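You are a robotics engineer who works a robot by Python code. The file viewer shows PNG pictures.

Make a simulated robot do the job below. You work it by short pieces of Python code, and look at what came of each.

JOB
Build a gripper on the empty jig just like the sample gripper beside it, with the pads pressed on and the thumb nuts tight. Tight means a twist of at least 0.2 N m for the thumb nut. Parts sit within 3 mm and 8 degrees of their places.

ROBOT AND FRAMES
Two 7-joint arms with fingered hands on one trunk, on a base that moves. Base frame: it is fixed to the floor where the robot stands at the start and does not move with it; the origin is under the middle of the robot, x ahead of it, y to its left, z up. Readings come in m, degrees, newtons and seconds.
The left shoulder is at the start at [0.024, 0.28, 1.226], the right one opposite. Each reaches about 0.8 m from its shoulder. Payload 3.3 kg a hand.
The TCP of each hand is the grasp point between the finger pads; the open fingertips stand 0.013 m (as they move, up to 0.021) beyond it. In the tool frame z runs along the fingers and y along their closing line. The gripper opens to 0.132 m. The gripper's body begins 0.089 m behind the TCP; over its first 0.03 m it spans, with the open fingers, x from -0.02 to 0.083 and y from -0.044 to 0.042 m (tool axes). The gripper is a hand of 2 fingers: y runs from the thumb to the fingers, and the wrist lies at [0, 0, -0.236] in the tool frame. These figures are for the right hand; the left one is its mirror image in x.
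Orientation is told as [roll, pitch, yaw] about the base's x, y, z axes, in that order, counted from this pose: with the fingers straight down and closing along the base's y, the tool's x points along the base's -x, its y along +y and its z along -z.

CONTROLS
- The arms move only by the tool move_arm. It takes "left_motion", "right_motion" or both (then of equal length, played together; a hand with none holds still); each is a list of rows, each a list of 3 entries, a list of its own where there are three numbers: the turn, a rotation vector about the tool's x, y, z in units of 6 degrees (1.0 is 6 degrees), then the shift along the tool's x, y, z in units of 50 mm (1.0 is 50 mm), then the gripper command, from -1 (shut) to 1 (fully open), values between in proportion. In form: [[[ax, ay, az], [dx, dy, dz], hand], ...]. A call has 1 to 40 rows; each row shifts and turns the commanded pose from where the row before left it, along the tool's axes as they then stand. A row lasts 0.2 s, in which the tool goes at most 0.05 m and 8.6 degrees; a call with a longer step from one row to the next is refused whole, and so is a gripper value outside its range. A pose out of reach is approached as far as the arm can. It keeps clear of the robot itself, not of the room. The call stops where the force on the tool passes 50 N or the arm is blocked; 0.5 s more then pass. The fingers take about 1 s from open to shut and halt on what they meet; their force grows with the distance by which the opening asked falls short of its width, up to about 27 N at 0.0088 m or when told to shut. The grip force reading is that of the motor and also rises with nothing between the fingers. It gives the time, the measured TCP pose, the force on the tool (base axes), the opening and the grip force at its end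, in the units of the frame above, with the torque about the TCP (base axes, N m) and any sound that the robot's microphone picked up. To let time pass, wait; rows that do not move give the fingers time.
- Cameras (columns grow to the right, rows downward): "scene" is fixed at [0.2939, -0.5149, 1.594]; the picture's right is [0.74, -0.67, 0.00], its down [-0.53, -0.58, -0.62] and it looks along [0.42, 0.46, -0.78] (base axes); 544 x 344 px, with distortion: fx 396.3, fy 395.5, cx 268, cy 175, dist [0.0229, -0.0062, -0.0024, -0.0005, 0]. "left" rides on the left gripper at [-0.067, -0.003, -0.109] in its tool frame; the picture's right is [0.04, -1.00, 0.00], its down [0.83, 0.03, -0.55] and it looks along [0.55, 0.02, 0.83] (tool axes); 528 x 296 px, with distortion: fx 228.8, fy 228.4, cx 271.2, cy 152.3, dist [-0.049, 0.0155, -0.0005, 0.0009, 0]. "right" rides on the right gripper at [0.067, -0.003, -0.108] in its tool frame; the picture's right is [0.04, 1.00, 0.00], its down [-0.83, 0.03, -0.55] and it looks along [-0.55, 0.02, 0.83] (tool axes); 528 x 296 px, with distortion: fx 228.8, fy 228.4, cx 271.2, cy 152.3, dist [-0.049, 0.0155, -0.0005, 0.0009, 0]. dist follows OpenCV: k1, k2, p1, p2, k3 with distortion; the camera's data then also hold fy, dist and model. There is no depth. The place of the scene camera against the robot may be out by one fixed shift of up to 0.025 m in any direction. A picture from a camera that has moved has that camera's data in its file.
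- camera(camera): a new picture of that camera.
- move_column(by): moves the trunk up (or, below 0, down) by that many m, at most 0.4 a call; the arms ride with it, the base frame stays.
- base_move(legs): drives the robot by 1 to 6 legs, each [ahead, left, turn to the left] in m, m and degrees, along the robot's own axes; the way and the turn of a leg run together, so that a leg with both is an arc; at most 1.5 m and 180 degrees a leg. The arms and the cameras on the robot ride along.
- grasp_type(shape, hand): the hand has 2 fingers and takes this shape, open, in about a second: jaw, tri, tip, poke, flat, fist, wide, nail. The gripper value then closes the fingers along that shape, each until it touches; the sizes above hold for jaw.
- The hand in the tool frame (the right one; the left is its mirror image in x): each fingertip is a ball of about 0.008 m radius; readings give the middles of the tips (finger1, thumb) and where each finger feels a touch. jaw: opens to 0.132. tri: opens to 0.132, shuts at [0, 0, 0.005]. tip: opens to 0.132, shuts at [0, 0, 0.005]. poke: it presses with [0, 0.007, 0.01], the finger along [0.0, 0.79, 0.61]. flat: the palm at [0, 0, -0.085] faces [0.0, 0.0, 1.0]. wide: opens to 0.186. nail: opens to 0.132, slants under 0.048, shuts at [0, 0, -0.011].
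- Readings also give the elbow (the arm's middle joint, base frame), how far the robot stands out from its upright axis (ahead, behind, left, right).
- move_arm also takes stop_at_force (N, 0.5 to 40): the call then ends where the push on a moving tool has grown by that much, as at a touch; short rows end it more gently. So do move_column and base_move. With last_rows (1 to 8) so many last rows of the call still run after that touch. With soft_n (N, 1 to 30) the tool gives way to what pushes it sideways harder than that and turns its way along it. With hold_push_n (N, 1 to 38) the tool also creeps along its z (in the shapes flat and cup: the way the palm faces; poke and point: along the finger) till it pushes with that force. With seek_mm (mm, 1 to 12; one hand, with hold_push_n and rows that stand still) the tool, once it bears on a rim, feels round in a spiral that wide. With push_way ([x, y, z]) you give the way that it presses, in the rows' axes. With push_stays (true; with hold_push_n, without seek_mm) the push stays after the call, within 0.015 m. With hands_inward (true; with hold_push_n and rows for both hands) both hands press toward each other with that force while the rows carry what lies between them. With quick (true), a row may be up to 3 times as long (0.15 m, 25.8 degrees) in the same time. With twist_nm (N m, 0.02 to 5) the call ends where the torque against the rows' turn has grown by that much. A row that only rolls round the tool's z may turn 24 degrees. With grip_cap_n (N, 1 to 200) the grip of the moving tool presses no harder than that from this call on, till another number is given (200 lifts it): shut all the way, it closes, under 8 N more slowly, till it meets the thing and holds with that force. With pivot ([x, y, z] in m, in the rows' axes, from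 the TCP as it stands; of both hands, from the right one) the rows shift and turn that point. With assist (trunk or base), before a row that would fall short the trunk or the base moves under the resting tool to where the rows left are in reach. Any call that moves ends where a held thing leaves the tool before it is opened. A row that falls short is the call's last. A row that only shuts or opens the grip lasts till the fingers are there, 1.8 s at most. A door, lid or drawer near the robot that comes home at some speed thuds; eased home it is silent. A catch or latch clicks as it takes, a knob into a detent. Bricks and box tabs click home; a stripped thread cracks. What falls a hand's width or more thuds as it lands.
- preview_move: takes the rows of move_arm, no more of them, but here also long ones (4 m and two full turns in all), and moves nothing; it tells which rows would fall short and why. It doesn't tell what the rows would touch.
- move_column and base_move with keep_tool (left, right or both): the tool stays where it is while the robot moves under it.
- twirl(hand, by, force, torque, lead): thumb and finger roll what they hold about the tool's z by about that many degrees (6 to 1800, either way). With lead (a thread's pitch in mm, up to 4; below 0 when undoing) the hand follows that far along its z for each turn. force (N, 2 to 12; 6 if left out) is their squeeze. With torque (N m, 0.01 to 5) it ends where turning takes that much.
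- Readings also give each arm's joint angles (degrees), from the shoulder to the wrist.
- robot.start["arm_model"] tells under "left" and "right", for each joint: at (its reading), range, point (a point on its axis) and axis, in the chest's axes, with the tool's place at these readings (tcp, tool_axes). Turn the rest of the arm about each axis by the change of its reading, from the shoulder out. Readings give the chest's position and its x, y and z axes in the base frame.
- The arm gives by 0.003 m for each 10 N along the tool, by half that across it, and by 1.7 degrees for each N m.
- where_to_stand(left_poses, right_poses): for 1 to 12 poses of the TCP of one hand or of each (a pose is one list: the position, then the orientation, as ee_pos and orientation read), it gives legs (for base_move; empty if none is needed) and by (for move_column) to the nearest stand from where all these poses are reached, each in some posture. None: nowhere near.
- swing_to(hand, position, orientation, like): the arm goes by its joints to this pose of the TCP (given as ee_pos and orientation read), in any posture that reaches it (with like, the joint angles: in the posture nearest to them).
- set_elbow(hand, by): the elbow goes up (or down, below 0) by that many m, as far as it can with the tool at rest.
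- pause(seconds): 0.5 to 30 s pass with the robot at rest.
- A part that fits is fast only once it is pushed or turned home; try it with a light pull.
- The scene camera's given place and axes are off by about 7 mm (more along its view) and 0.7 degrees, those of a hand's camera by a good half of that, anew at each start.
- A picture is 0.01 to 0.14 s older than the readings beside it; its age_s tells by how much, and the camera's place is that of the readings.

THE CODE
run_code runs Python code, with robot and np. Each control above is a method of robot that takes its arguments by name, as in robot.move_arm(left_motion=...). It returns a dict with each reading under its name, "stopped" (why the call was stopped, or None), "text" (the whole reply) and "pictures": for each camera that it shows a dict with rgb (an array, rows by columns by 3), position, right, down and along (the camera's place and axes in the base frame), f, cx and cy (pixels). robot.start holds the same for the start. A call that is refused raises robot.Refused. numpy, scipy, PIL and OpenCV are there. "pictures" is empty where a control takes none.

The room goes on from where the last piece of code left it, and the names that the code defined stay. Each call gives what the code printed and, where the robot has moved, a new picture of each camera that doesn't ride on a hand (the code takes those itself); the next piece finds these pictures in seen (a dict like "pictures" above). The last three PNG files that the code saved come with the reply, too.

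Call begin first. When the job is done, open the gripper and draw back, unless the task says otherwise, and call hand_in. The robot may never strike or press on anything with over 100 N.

Request:
begin()

```text
The code runs in /workdir/runs/start0.
time: 0.0
left_ee_pos: [0.407, 0.0531, 1.1503]
left_orientation: [0.1, 0.2, 0.0]
left_ft_force: [-0.3, -1.0, 0.4]
left_wrist_torque: [-0.03, 0.01, 0.05]
left_opening: 0.1322
left_finger_force: 0.0
left_shape: jaw
left_fingertips: [[-0.0001, 0.0746, 0.0052], [0.0, -0.0749, 0.005]]
left_joint angles: [138.4, -13.3, -122.7, 61.5, -77.5, 60.6, -112.6]
left_elbow: [0.2212, 0.1899, 1.4195]
right_ee_pos: [0.2869, -0.1976, 1.1226]
right_orientation: [-0.1, 0.1, 0.0]
right_ft_force: [-0.7, 0.3, -0.1]
right_wrist_torque: [0.0, 0.01, 0.0]
right_opening: 0.1321
right_finger_force: 0.1
right_shape: jaw
right_fingertips: [[-0.0002, 0.0747, 0.0053], [0.0004, -0.0737, 0.0051]]
right_joint angles: [135.2, 29.4, -93.4, 123.3, -83.5, 42.1, 95.2]
right_elbow: [0.218, -0.4005, 1.411]
trunk travel left (down, up): [-0.507, 0.254]
robot x, y, heading: [-0.0016, -0.0015, 0.2]
stands out: [0.498, 0.28, 0.341, 0.457]
chest position: [0.0082, -0.0021, 1.2247]
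chest axes: [[0.9998, 0.0, -0.0216], [0.0, 1.0, 0.0011], [0.0216, -0.0011, 0.9998]]
at 0 s; pictures: scene
```

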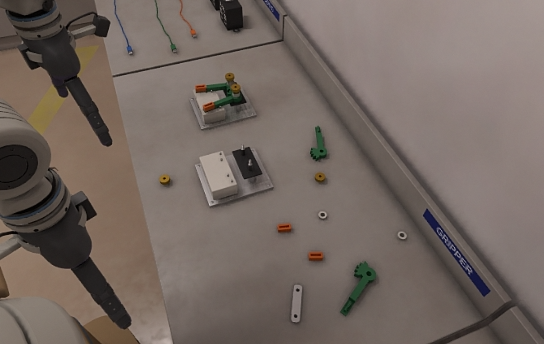

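```python
from PIL import Image
import cv2, json
print({k:(v if k not in('pictures','text') else None) for k,v in robot.start.items()})
def save(p,name,s=2):
    im=Image.fromarray(np.asarray(p['rgb']).astype(np.uint8))
    im=im.resize((im.width*s,im.height*s),Image.LANCZOS); im.save(name)
for c in ['scene','left','right']:
    r=robot.camera(camera=c)
    p=r['pictures'][c]
    print(c,{k:v for k,v in p.items() if k!='rgb'})
    save(p,c+'.png',3)
```

```text
{'stopped': None, 'text': None, 'time': 0.0, 'left_ee_pos': [0.407, 0.0531, 1.1503], 'left_orientation': [0.1, 0.2, 0.0], 'left_ft_force': [-0.3, -1.0, 0.4], 'left_wrist_torque': [-0.03, 0.01, 0.05], 'left_opening': 0.1322, 'left_finger_force': 0.0, 'left_shape': 'jaw', 'left_fingertips': [[-0.0001, 0.0746, 0.0052], [0.0, -0.0749, 0.005]], 'left_joint angles': [138.4, -13.3, -122.7, 61.5, -77.5, 60.6, -112.6], 'left_elbow': [0.2212, 0.1899, 1.4195], 'right_ee_pos': [0.2869, -0.1976, 1.1226], 'right_orientation': [-0.1, 0.1, 0.0], 'right_ft_force': [-0.7, 0.3, -0.1], 'right_wrist_torque': [0.0, 0.01, 0.0], 'right_opening': 0.1321, 'right_finger_force': 0.1, 'right_shape': 'jaw', 'right_fingertips': [[-0.0002, 0.0747, 0.0053], [0.0004, -0.0737, 0.0051]], 'right_joint angles': [135.2, 29.4, -93.4, 123.3, -83.5, 42.1, 95.2], 'right_elbow': [0.218, -0.4005, 1.411], 'trunk travel left (down, up)': [-0.507, 0.254], 'robot x, y, heading': [-0.0016, -0.0015, 0.2], 'stands out': [0.498, 0.28, 0.341, 0.457], 'chest position': [0.0082, -0.0021, 1.2247], 'chest axes': [[0.9998, 0.0, -0.0216], [0.0, 1.0, 0.0011], [0.0216, -0.0011, 0.9998]], 'pictures': None, 'arm_model': {'left': {'at': [138.42, -13.32, -122.74, 61.48, -77.49, 60.57, -112.57], 'range': [[-66.0, 170.0], [-23.0, 147.0], [-147.0, 147.0], [2.0, 144.0], [-84.0, 84.0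], [-115.0, 115.0], [-172.0, 172.0]], 'point': [[0.0158, 0.2155, 0.0007], [0.0158, 0.2816, 0.0006], [0.072, 0.2615, 0.0644], [0.211, 0.1915, 0.1991], [0.3323, 0.0326, 0.2057], [0.3901, 0.0562, 0.1723], [0.3914, 0.0562, 0.1173]], 'axis': [[0.0, -1.0, 0.0011], [-0.7503, 0.0007, 0.6611], [-0.6433, 0.2297, -0.7303], [0.7135, 0.5257, -0.4632], [-0.4327, -0.1893, -0.8814], [-0.3834, 0.9235, -0.0101], [-0.024, 0.001, 0.9997]], 'slides': [False, False, False, False, False, False, False], 'tcp': [0.3958, 0.056, -0.064], 'tool_axes': [[-0.9997, 0.0002, -0.024], [0.0003, 1.0, -0.001], [0.024, -0.001, -0.9997]]}, 'right': {'at': [135.23, 29.42, -93.43, 123.34, -83.54, 42.06, 95.23], 'range': [[-66.0, 170.0], [-23.0, 147.0], [-147.0, 147.0], [2.0, 144.0], [-84.0, 84.0], [-115.0, 115.0], [-172.0, 172.0]], 'point': [[0.0158, -0.2128, 0.0011], [0.0158, -0.2789, 0.0012], [0.0692, -0.3217, 0.0555], [0.2047, -0.3971, 0.1907], [0.2226, -0.1979, 0.1933], [0.2711, -0.1937, 0.1418], [0.2724, -0.1937, 0.0869]], 'axis': [[0.0, -1.0, 0.0011], [0.7124, -0.0008, -0.7018], [0.6113, -0.4905, 0.6211], [-0.6905, 0.053, 0.7214], [0.7232, 0.0683, 0.6872], [-0.0905, 0.9959, -0.0037], [0.0239, -0.0016, -0.9997]], 'slides': [False, False, False, False, False, False, False], 'tcp': [0.2767, -0.194, -0.0944], 'tool_axes': [[-0.9997, 0.0006, -0.0239], [0.0006, 1.0, -0.0016], [0.0239, -0.0016, -0.9997]]}}}
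scene {'position': array([ 0.2939, -0.5149,  1.594 ]), 'right': array([ 0.7416, -0.6708,  0.    ]), 'down': array([-0.5258, -0.5813, -0.621 ]), 'along': array([ 0.4166,  0.4606, -0.7838]), 'f': 396.3, 'cx': 268.0, 'cy': 175.0, 'fy': 395.5, 'dist': array([ 0.0229, -0.0062, -0.0024, -0.0005,  0.    ]), 'model': 'radial', 'age_s': 0.024}
left {'position': array([0.4727, 0.0509, 1.2601]), 'right': array([-4.050e-02, -9.992e-01, -3.000e-04]), 'down': array([-0.8321,  0.0336,  0.5535]), 'along': array([-0.553 ,  0.0228, -0.8328]), 'f': 228.8, 'cx': 271.2, 'cy': 152.3, 'fy': 228.4, 'dist': array([-0.049 ,  0.0155, -0.0005,  0.0009,  0.    ]), 'model': 'radial', 'age_s': 0.032}
right {'position': array([ 0.2185, -0.1977,  1.2315]), 'right': array([-4.010e-02,  9.992e-01,  5.000e-04]), 'down': array([0.833 , 0.0331, 0.5523]), 'along': array([ 0.5518,  0.0227, -0.8337]), 'f': 228.8, 'cx': 271.2, 'cy': 152.3, 'fy': 228.4, 'dist': array([-0.049 ,  0.0155, -0.0005,  0.0009,  0.    ]), 'model': 'radial', 'age_s': 0.029}
at 0 s; pictures: scene.png, left.png, right.png
```

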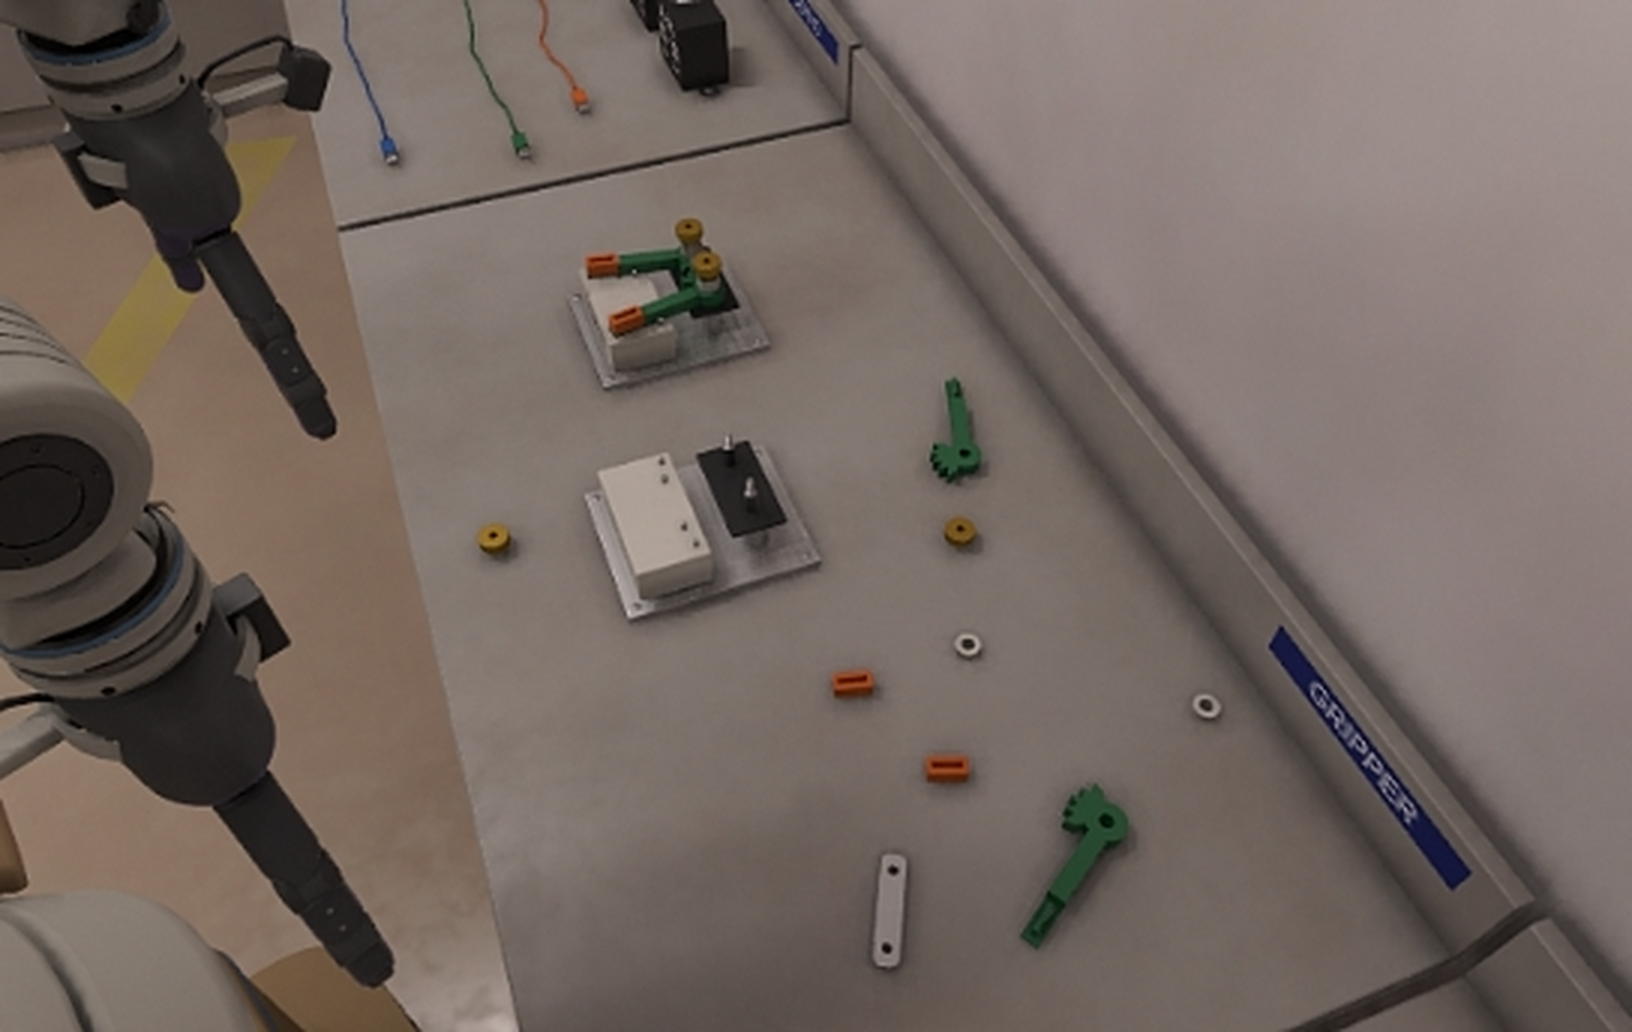

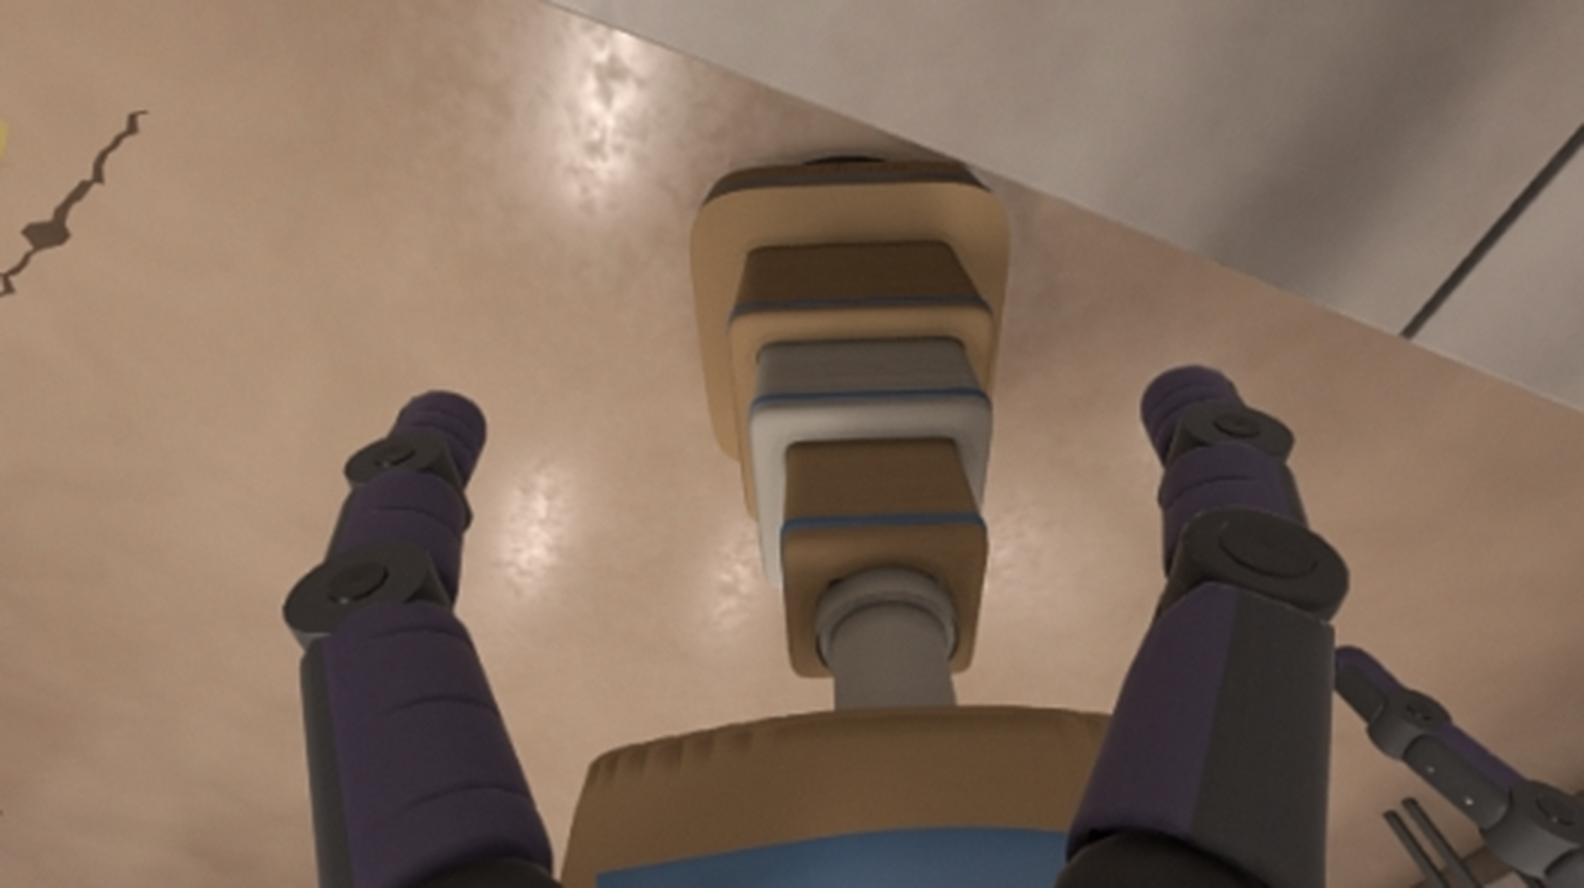

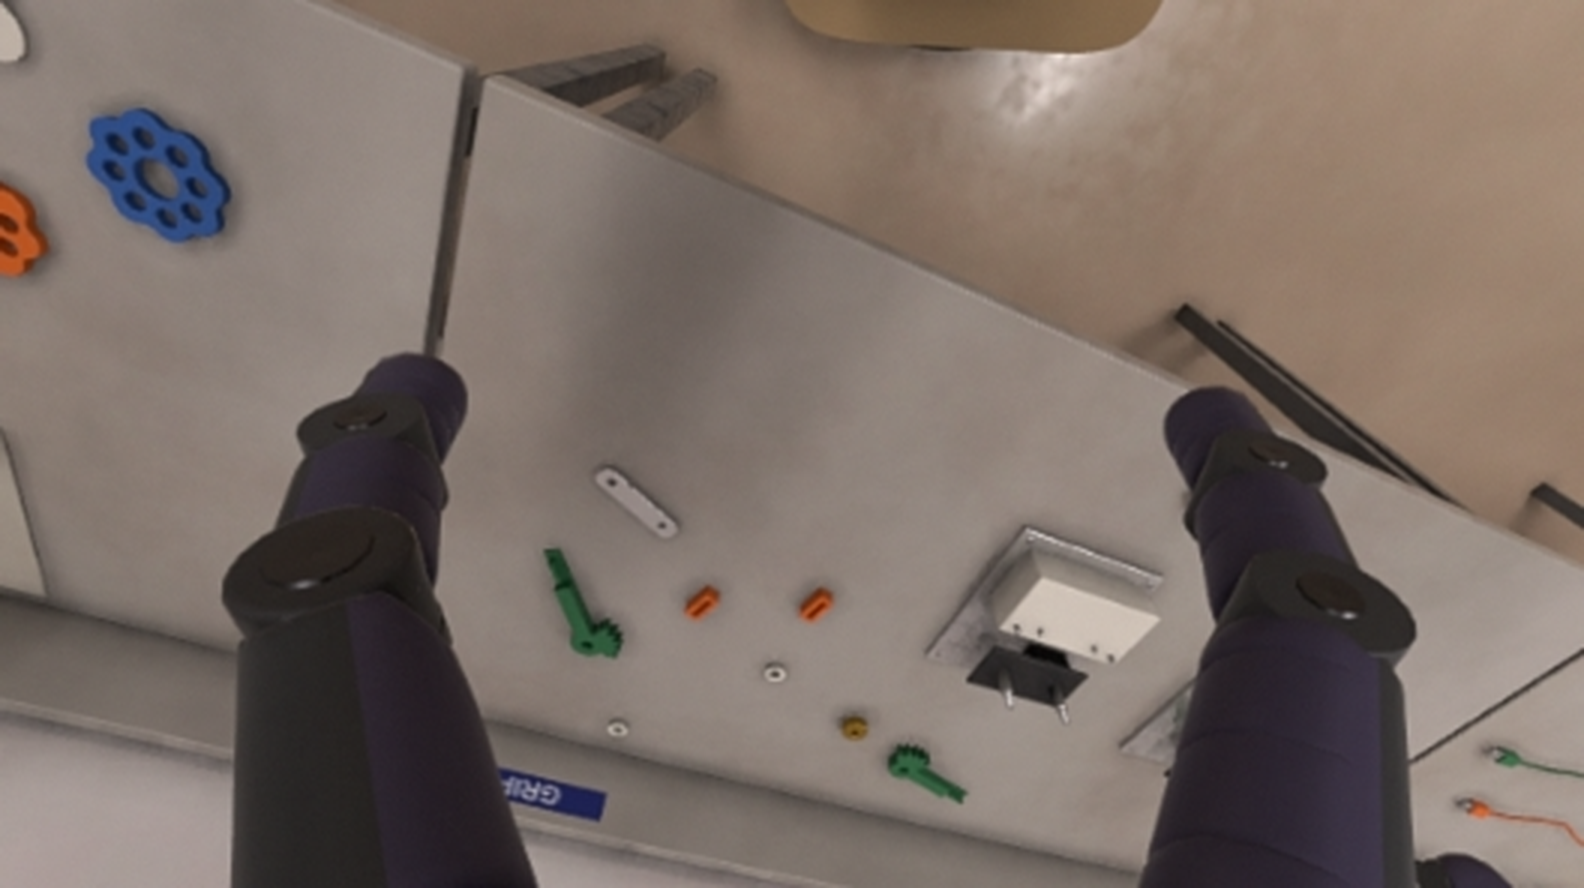

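```python
from scipy.spatial.transform import Rotation as Rot
def ray(p,u,v):
    K=np.array([[p['f'],0,p['cx']],[0,p.get('fy',p['f']),p['cy']],[0,0,1]])
    x,y=cv2.undistortPoints(np.array([[[u,v]]],float),K,np.array(p['dist'],float))[0,0]
    d=np.array(p['right'])*x+np.array(p['down'])*y+np.array(p['along'])
    return np.array(p['position'],float),d/np.linalg.norm(d)
def onz(p,u,v,z):
    o,d=ray(p,u,v); return o+d*(z-o[2])/d[2]
def proj(p,X):
    X=np.atleast_2d(np.array(X,float))-p['position']
    c=np.stack([X@p['right'],X@p['down'],X@p['along']],1)
    K=np.array([[p['f'],0,p['cx']],[0,p.get('fy',p['f']),p['cy']],[0,0,1]])
    return cv2.projectPoints(c,np.zeros(3),np.zeros(3),K,np.array(p['dist'],float))[0][:,0]
def tri(obs):
    A=np.zeros((3,3));b=np.zeros(3);rs=[]
    for p,u,v in obs:
        o,d=ray(p,u,v);M=np.eye(3)-np.outer(d,d);A+=M;b+=M@o;rs.append((o,M))
    X=np.linalg.solve(A,b)
    return X,[round(float(np.linalg.norm(M@(X-o)))*1000,1) for o,M in rs]
np.set_printoptions(precision=4,suppress=True,linewidth=150)
S0=robot.camera(camera='scene')['pictures']['scene']; R0=robot.camera(camera='right')['pictures']['right']
pts={'w1':((967,645),(775,673)),'w2':((1207,706),(618,728)),'nut1':((960,528),(854,729)),'pad1':((853,681),(816,604)),'pad2':((948,766),(702,602)),'link1':((893,870),(661,525)),'link2':((886,947),(611,482)),'f1':((1106,821),(587,645)),'f2':((964,453),(903,767)),'st1':((728,438),(1064,719)),'st2':((749,481),(1009,707)),'jc':((630,617),(1027,527))}
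for k,(a,b) in pts.items():
    print(k,tri([(S0,a[0]/3-.33,a[1]/3-.33),(R0,b[0]/3-.33,b[1]/3-.33)]))
```

```text
w1 (array([ 0.7298, -0.2196,  0.8116]), [8.4, 8.4])
w2 (array([ 0.8266, -0.3775,  0.808 ]), [8.6, 8.6])
nut1 (array([ 0.8047, -0.1404,  0.8185]), [6.7, 6.7])
pad1 (array([ 0.641 , -0.1843,  0.8104]), [7.1, 7.1])
pad2 (array([ 0.6449, -0.282 ,  0.8076]), [7.5, 7.5])
link1 (array([ 0.5613, -0.3106,  0.8059]), [8.3, 8.3])
link2 (array([ 0.5212, -0.3453,  0.8049]), [8.3, 8.3])
f1 (array([ 0.694 , -0.3869,  0.8156]), [8.8, 8.8])
f2 (array([ 0.868 , -0.085 ,  0.8188]), [6.6, 6.6])
st1 (array([0.6866, 0.0168, 0.8885]), [6.9, 6.9])
st2 (array([ 0.668 , -0.0321,  0.8917]), [6.5, 6.5])
jc (array([ 0.5478, -0.0243,  0.8143]), [7.1, 7.1])
at 0 s; pictures: none, as the robot has not moved
```

```python
for n,(u,v) in {'e1':(340,232),'e2':(518,1025),'b1':(850,122),'b2':(1450,985),'nut2':(493,538),'sj1':(605,386),'sj2':(770,346),'sj3':(570,300),'j1':(630,617),'j2':(820,563),'j3':(585,495)}.items():
    print(n,onz(S0,u/3-.33,v/3-.33,0.805))
for n,(u,v) in {'e1':(487,77),'e2':(1165,380),'e3':(1583,570),'s':(435,340)}.items():
    print(n,onz(R0,u/3-.33,v/3-.33,0.805))
```

```text
e1 [0.6159 0.5653 0.805 ]
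e2 [ 0.3071 -0.2294  0.805 ]
b1 [1.1508 0.355  0.805 ]
b2 [ 0.7673 -0.6114  0.805 ]
nut2 [0.5105 0.1145 0.805 ]
sj1 [0.6868 0.1974 0.805 ]
sj2 [0.8366 0.1352 0.805 ]
sj3 [0.7325 0.3181 0.805 ]
j1 [ 0.5474 -0.0265  0.805 ]
j2 [ 0.6962 -0.0886  0.805 ]
j3 [0.5953 0.1015 0.805 ]
e1 [ 0.2548 -0.3778  0.805 ]
e2 [0.4256 0.0565 0.805 ]
e3 [0.5921 0.4877 0.805 ]
s [ 0.4151 -0.4475  0.805 ]
at 0 s; pictures: none, as the robot has not moved
```

```python
for nm,ps in {'jig':[[0.68,-0.01,0.88]],'w2':[[0.8266,-0.3775,0.81]],'f2':[[0.868,-0.085,0.81]],'all':[[0.68,-0.01,0.95],[0.8266,-0.3775,0.81],[0.868,-0.085,0.81],[0.54,-0.33,0.81]]}.items():
  for yaw in (-21,159,69):
    try:
        r=robot.where_to_stand(right_poses=[p+[0,0,yaw] for p in ps]); print(nm,yaw,r['text'])
    except Exception as e: print(e)
```

```text
jig -21 legs: [[0.225, 0.225, 0.0]]
by: 0.0
jig 159 legs: [[0.225, 0.225, 0.0]]
by: 0.0
jig 69 legs: [[0.225, 0.225, 0.0]]
by: 0.0
w2 -21 legs: [[0.3, 0.0, 0.0], [0.0, 0.0, 15.0]]
by: -0.1
w2 159 legs: [[0.3, 0.0, 0.0], [0.0, 0.0, 15.0]]
by: -0.1
w2 69 legs: [[0.3, 0.0, 0.0], [0.0, 0.0, 15.0]]
by: -0.1
f2 -21 legs: [[0.3, 0.15, 0.0], [0.0, 0.0, 30.0]]
by: 0.0
f2 159 legs: [[0.3, 0.15, 0.0], [0.0, 0.0, 30.0]]
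by: 0.0
f2 69 legs: [[0.3, 0.15, 0.0], [0.0, 0.0, 30.0]]
by: 0.0
all -21 legs: [[0.375, 0.15, 0.0]]
by: -0.2
all 159 legs: [[0.375, 0.15, 0.0]]
by: -0.2
all 69 legs: [[0.375, 0.15, 0.0]]
by: -0.2
at 0 s; pictures: scene
```

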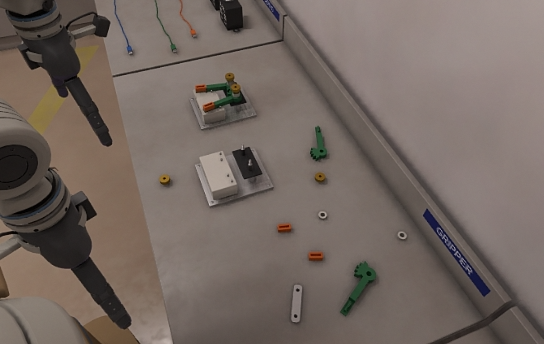

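```python
R00=np.diag([-1.,1,-1])
def Rm(o): return Rot.from_euler('xyz',o,degrees=True).as_matrix()@R00
def Eul(R): return Rot.from_matrix(R@R00.T).as_euler('xyz',degrees=True)
ST={'r':robot.start}
GR={'left':1.0,'right':1.0}
def upd(r):
    if 'right_ee_pos' in r: ST['r']=r
    return r
def pose(h):
    r=ST['r']; return np.array(r[h+'_ee_pos']),Rm(r[h+'_orientation'])
def mkrows(p0,R0_,p1,R1,g,step=0.03,astep=7,n=None):
    rv=Rot.from_matrix(R0_.T@R1).as_rotvec(); ang=np.degrees(np.linalg.norm(rv))
    d=np.array(p1)-p0
    if n is None: n=int(max(1,np.ceil(np.linalg.norm(d)/step-1e-9),np.ceil(ang/astep-1e-9)))
    rows=[];R=R0_.copy();dR=Rot.from_rotvec(rv/n).as_matrix()
    for i in range(n):
        rows.append([(np.degrees(rv)/n/6).tolist(),(R.T@d/n/0.05).tolist(),float(g)]);R=R@dR
    return rows
def still(h,n=1,g=None): return [[[0,0,0],[0,0,0],float(GR[h] if g is None else g)] for _ in range(n)]
def show(r,h):
    print(f"t={r['time']:.1f} {h} pos",r[h+'_ee_pos'],'ori',r[h+'_orientation'],'F',r[h+'_ft_force'],'T',r[h+'_wrist_torque'],'open',r[h+'_opening'],'gf',r[h+'_finger_force'],'| stopped:',r['stopped'], {k:v for k,v in r.items() if 'sound' in k or 'touch' in k or 'heard' in k})
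def arm(h,rows,quiet=False,**kw):
    r=upd(robot.move_arm(**{h+'_motion':rows},**kw)); GR[h]=rows[-1][2]
    if not quiet: show(r,h)
    return r
def goto(h,p=None,o=None,g=None,step=0.03,astep=7,extra=0,quiet=False,**kw):
    p0,R0_=pose(h)
    p1=p0 if p is None else np.array(p,float)
    R1=R0_ if o is None else (np.array(o) if np.ndim(o)==2 else Rm(o))
    g=GR[h] if g is None else g
    rows=mkrows(p0,R0_,p1,R1,g,step,astep)+still(h,extra,g)
    while rows:
        r=arm(h,rows[:40],quiet=quiet,**kw); rows=rows[40:]
        if r['stopped']: break
    return r
def cam(c): 
    r=robot.camera(camera=c); return r['pictures'][c]
L0=cam('left')
r=goto('left',[0.40,0.25,1.15],[0,0,0])
print(r['text']); print(r.keys())
L1=cam('left'); save(L1,'left.png',3)
```

```text
t=2.0 left pos [0.3977, 0.2528, 1.1511] ori [0.0, 0.2, 0.0] F [0.0, 0.7, -0.5] T [-0.01, 0.0, 0.03] open 0.1322 gf 0.0 | stopped: None {}
time: 2.0
left_ee_pos: [0.3977, 0.2528, 1.1511]
left_orientation: [0.0, 0.2, 0.0]
left_ft_force: [0.0, 0.7, -0.5]
left_wrist_torque: [-0.01, 0.0, 0.03]
left_opening: 0.1322
left_finger_force: 0.0
left_shape: jaw
left_fingertips: [[-0.0001, 0.0746, 0.0052], [0.0, -0.0749, 0.005]]
left_joint angles: [146.9, 19.4, -131.3, 91.4, -73.1, 50.9, -120.0]
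left_elbow: [0.1982, 0.3539, 1.4519]
right_ee_pos: [0.2863, -0.1964, 1.1223]
right_orientation: [-0.1, 0.1, 0.0]
right_ft_force: [0.1, 0.3, 0.6]
right_wrist_torque: [0.01, -0.02, -0.01]
right_opening: 0.1321
right_finger_force: 0.0
right_shape: jaw
right_fingertips: [[-0.0002, 0.0747, 0.0053], [0.0004, -0.0737, 0.0051]]
right_joint angles: [135.1, 29.5, -93.5, 123.3, -83.5, 42.0, 95.2]
right_elbow: [0.218, -0.4005, 1.411]
left joints allow a turn about the tool's z of: [60.0, -290.0]
trunk travel left (down, up): [-0.507, 0.254]
robot x, y, heading: [-0.0016, -0.0015, 0.2]
stands out: [0.489, 0.28, 0.43, 0.456]
chest position: [0.0086, 0.0003, 1.2258]
chest axes: [[0.9998, 0.0, -0.0215], [0.0, 1.0, 0.0001], [0.0215, -0.0001, 0.9998]]
dict_keys(['stopped', 'text', 'time', 'left_ee_pos', 'left_orientation', 'left_ft_force', 'left_wrist_torque', 'left_opening', 'left_finger_force', 'left_shape', 'left_fingertips', 'left_joint angles', 'left_elbow', 'right_ee_pos', 'right_orientation', 'right_ft_force', 'right_wrist_torque', 'right_opening', 'right_finger_force', 'right_shape', 'right_fingertips', 'right_joint angles', 'right_elbow', "left joints allow a turn about the tool's z of", 'trunk travel left (down, up)', 'robot x, y, heading', 'stands out', 'chest position', 'chest axes', 'pictures'])
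at 2 s; pictures: scene, left.png
```

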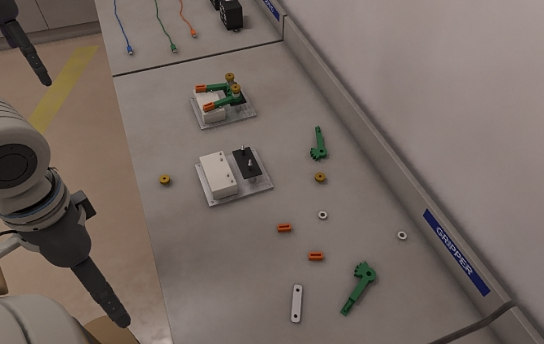

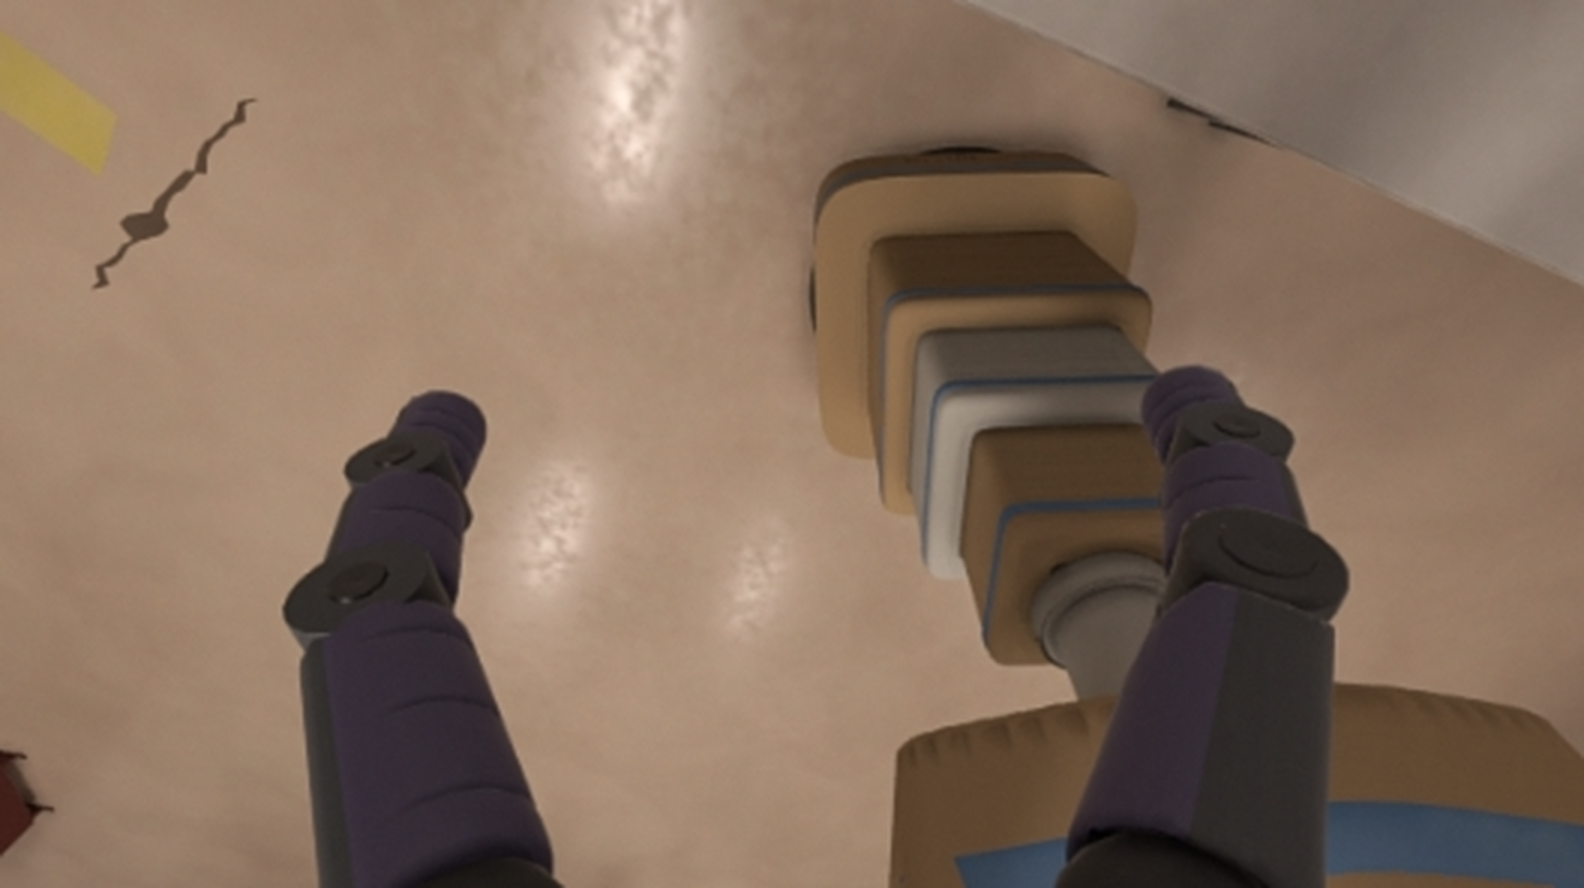

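```python
def t3(a,b,A,B): return tri([(A,a[0]/3-.33,a[1]/3-.33),(B,b[0]/3-.33,b[1]/3-.33)])
for k,(a,b) in {'base':((725,193),(850,180)),'s1':((738,313),(895,297)),'s2':((760,403),(945,387)),'s3':((790,526),(1012,513)),'s3b':((795,445),(985,432)),'chest':((592,765),(900,750)),'blue':((598,874),(955,856))}.items(): print(k,t3(a,b,L0,L1))
```

```text
base (array([0.2338, 0.2033, 0.1296]), [2.1, 2.1])
s1 (array([0.154 , 0.1612, 0.4382]), [2.9, 2.9])
s2 (array([0.1186, 0.1244, 0.613 ]), [2.1, 2.1])
s3 (array([0.082 , 0.0891, 0.7812]), [0.0, 0.0])
s3b (array([0.0875, 0.0874, 0.6534]), [0.5, 0.5])
chest (array([0.073 , 0.211 , 1.0062]), [0.9, 0.9])
blue (array([0.078 , 0.188 , 1.0757]), [1.6, 1.6])
at 2 s; pictures: none, as the robot has not moved
```

```python
TH=-21.3
RT=Rot.from_euler('z',TH,degrees=True).as_matrix()
def T2B(p): return RT@np.array(p,float)
def B2T(p): return RT.T@np.array(p,float)
for n,(u,v) in {'legL':(1183,312),'legL2':(1538,490),'legR':(706,78),'legR2':(655,55)}.items():
    print(n,B2T(onz(R0,u/3,v/3,0.0)))
r=upd(robot.base_move(legs=[[0,0,TH],[0.0,0.33,0],[0.17,0,0]])); print(r['text'])
save(cam('left'),'left.png',2);save(cam('right'),'right.png',2)
```

```text
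legL [0.4356 0.7361 0.    ]
legL2 [0.4397 1.7904 0.    ]
legR [ 0.4273 -0.2249  0.    ]
legR2 [ 0.4281 -0.3093  0.    ]
time: 7.2
left_ee_pos: [0.7426, 0.3203, 1.1517]
left_orientation: [-0.2, -0.1, -21.8]
left_ft_force: [0.7, 0.7, -0.3]
left_wrist_torque: [0.0, -0.01, 0.0]
left_opening: 0.1322
left_finger_force: 0.1
left_shape: jaw
left_fingertips: [[-0.0001, 0.0746, 0.0052], [0.0, -0.0749, 0.005]]
left_joint angles: [146.9, 19.8, -131.1, 91.7, -72.9, 50.5, -119.7]
left_elbow: [0.5962, 0.4963, 1.4474]
right_ee_pos: [0.4728, -0.0525, 1.1226]
right_orientation: [0.0, 0.2, -21.9]
right_ft_force: [-0.3, -0.1, 0.4]
right_wrist_torque: [0.03, -0.03, -0.02]
right_opening: 0.1321
right_finger_force: 0.0
right_shape: jaw
right_fingertips: [[-0.0002, 0.0747, 0.0053], [0.0004, -0.0737, 0.0051]]
right_joint angles: [135.1, 29.4, -93.5, 123.3, -83.5, 42.0, 95.2]
right_elbow: [0.3287, -0.2155, 1.4095]
trunk travel left (down, up): [-0.507, 0.254]
robot x, y, heading: [0.2808, 0.232, -21.8]
stands out: [0.49, 0.306, 0.432, 0.456]
chest position: [0.287, 0.2334, 1.2257]
chest axes: [[0.928, -0.372, -0.0219], [0.3721, 0.9282, 0.0], [0.0203, -0.0082, 0.9998]]
at 7 s; pictures: scene, left.png, right.png
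```

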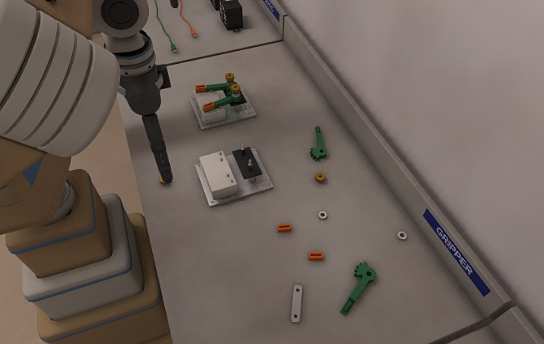

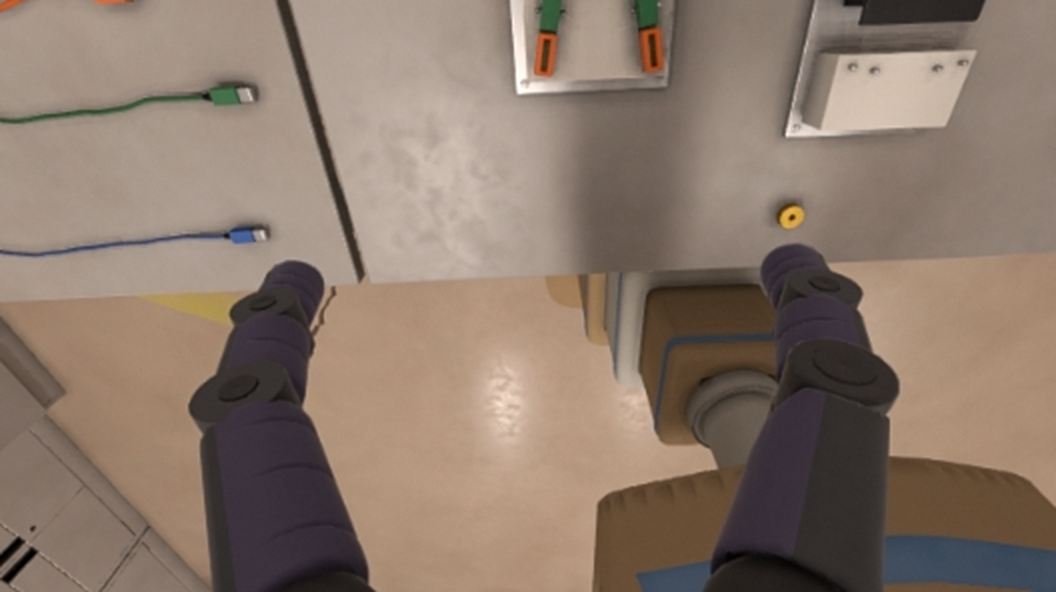

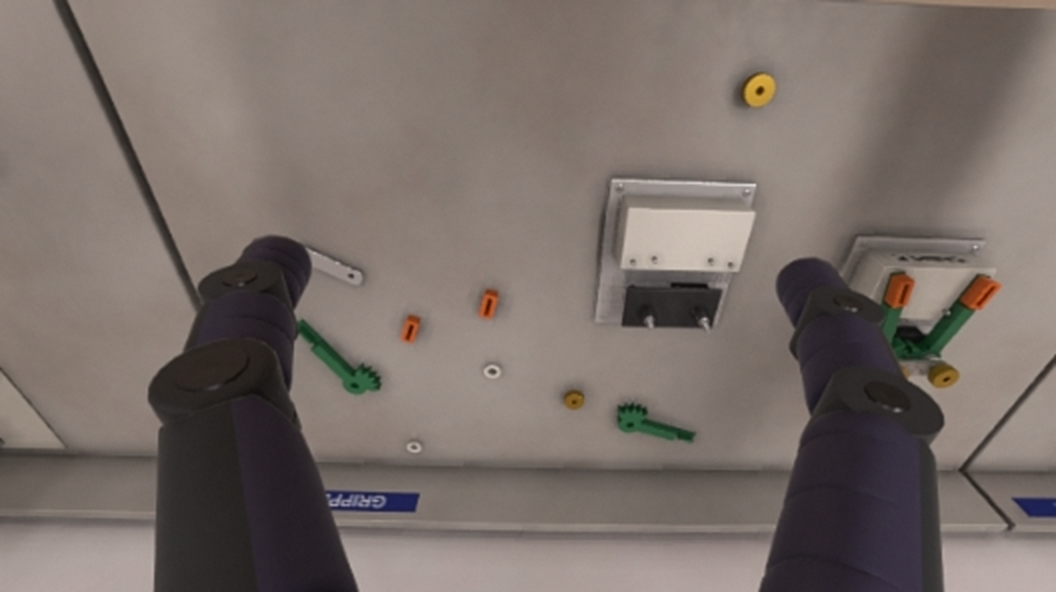

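```python
def toT(p):
    q=dict(p)
    for k in('position','right','down','along'): q[k]=RT.T@np.array(p[k],float)
    return q
def cam(c): 
    r=robot.camera(camera=c); upd(r); q=toT(r['pictures'][c])
    if c!='scene': q['tp'],q['tR']=pose(c)
    q['name']=c
    return q
def pose(h):
    r=ST['r']; return RT.T@np.array(r[h+'_ee_pos']),RT.T@Rm(r[h+'_orientation'])
def show(r,h):
    p,R=RT.T@np.array(r[h+'_ee_pos']),RT.T@Rm(r[h+'_orientation'])
    ex={k:v for k,v in r.items() if k not in BASEKEYS}
    print(f"t={r['time']:.1f} {h} P",p,'O',Eul(R).round(1),'F',B2T(r[h+'_ft_force']).round(1),'T',B2T(r[h+'_wrist_torque']).round(2),'open',r[h+'_opening'],'gf',r[h+'_finger_force'],'| stop:',r['stopped'],ex)
BASEKEYS=set(robot.start.keys())
S0T=toT(S0)
r=upd(robot.move_column(by=-0.08)); show(r,'left'); show(r,'right')
Rr=cam('right');Ll=cam('left')
print(t3((689,229),(0,0),S0T,S0T) if 0 else '')
print('nutS',tri([(S0T,689/3,229/3),(Rr,0,0)])[0] if 0 else onz(S0T,689/3,229/3,0.89),onz(S0T,707/3,262/3,0.89))
r=goto('left',[0.66,0.47,1.02],[0,0,0])
A=cam('left');save(A,'left.png',3)
```

```text
t=8.7 left P [0.5736 0.5675 1.0733] O [-0.2 -0.4 -0.6] F [ 0.5  0.2 -0.1] T [ 0.02 -0.02  0.  ] open 0.1322 gf 0.1 | stop: None {}
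t=8.7 right P [0.4576 0.1223 1.0423] O [ 0.1  0.1 -0.6] F [-0.8 -0.8  0.8] T [0.   0.   0.01] open 0.1321 gf 0.1 | stop: None {}

nutS [0.6846 0.5183 0.89  ] [0.6856 0.4669 0.89  ]
t=10.8 left P [0.6603 0.4694 1.0173] O [ 0.1  0.1 -0.1] F [-0.4  0.2  0. ] T [ 0.01  0.   -0.01] open 0.1322 gf 0.0 | stop: None {"left joints allow a turn about the tool's z of": [60.0, -300.0]}
at 11 s; pictures: scene, left.png
```

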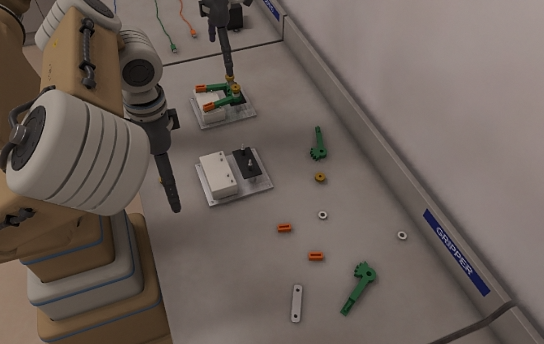

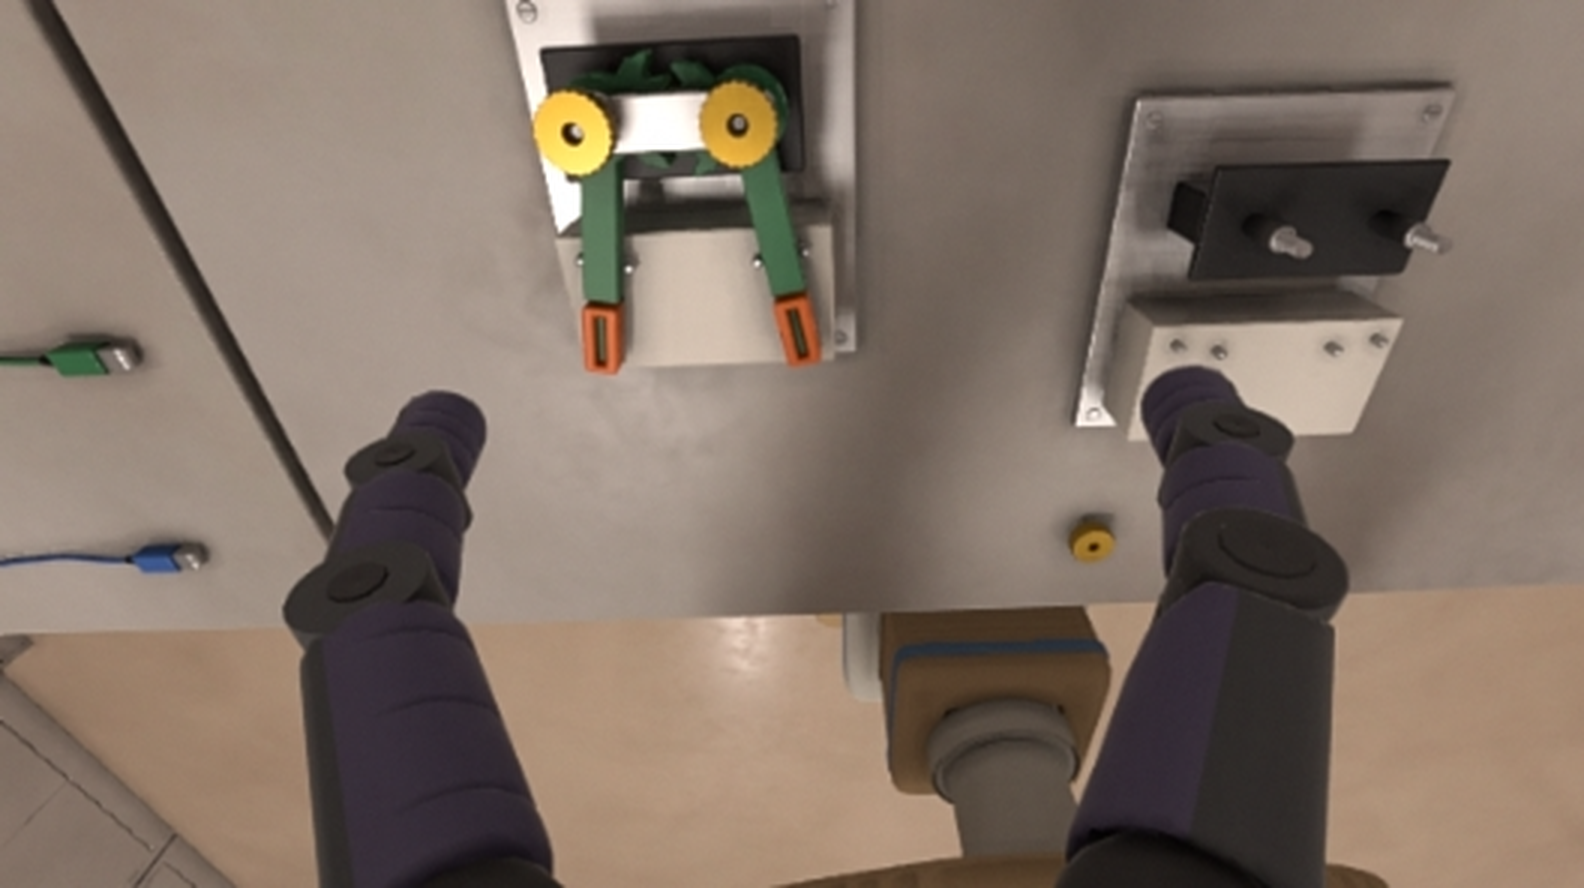

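```python
def crop(p,name,c=None,w=80,h=None,s=10,gam=1.0):
    h=h or int(w*0.62)
    if len(c)==3: c=proj(p,c)[0]
    u0,v0=int(round(c[0]-w)),int(round(c[1]-h))
    im=Image.fromarray(np.asarray(p['rgb']).astype(np.uint8)).crop((u0,v0,u0+2*w,v0+2*h)).resize((2*w*s,2*h*s),Image.BICUBIC)
    a=np.asarray(im).astype(float)/255
    a=(a**gam*255).astype(np.uint8).copy()
    for u in range((u0//10+1)*10,u0+2*w,10):
        x=int((u-u0+.5)*s); cv2.line(a,(x,0),(x,8),(0,255,255),1)
        if u%20==0 or w<50: cv2.putText(a,str(u),(x-12,22),0,0.45,(0,255,255),1)
    for v in range((v0//10+1)*10,v0+2*h,10):
        y=int((v-v0+.5)*s); cv2.line(a,(0,y),(8,y),(0,255,255),1)
        if v%20==0 or w<50: cv2.putText(a,str(v),(10,y+4),0,0.45,(0,255,255),1)
    if name: Image.fromarray(a).save(name)
    print(name,'origin',u0,v0,'scale',s)
    return a
r=goto('left',[0.665,0.49,0.94],[0,0,0])
A1=cam('left');save(A1,'left.png',3)
r=goto('left',[0.62,0.50,1.0],[0,0,0],quiet=True)
r=goto('left',[0.60,0.50,1.0],[0,0,90],quiet=True)
r=goto('left',[0.58,0.49,0.96],[0,0,180])
A2=cam('left');save(A2,'left2.png',3)
```

```text
t=11.8 left P [0.6628 0.4905 0.9409] O [-0.   0.2 -0. ] F [ 0.5  0.4 -0.2] T [-0.04 -0.03  0.01] open 0.1322 gf 0.1 | stop: None {"left joints allow a turn about the tool's z of": [70.0, -300.0]}
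t=19.8 left P [0.581  0.4877 0.9582] O [  0.    0.  179.6] F [-0.2 -0.2 -0.8] T [0.01 0.01 0.  ] open 0.1322 gf 0.1 | stop: None {"left joints allow a turn about the tool's z of": [260.0, -90.0]}
at 20 s; pictures: scene, left.png, left2.png
```

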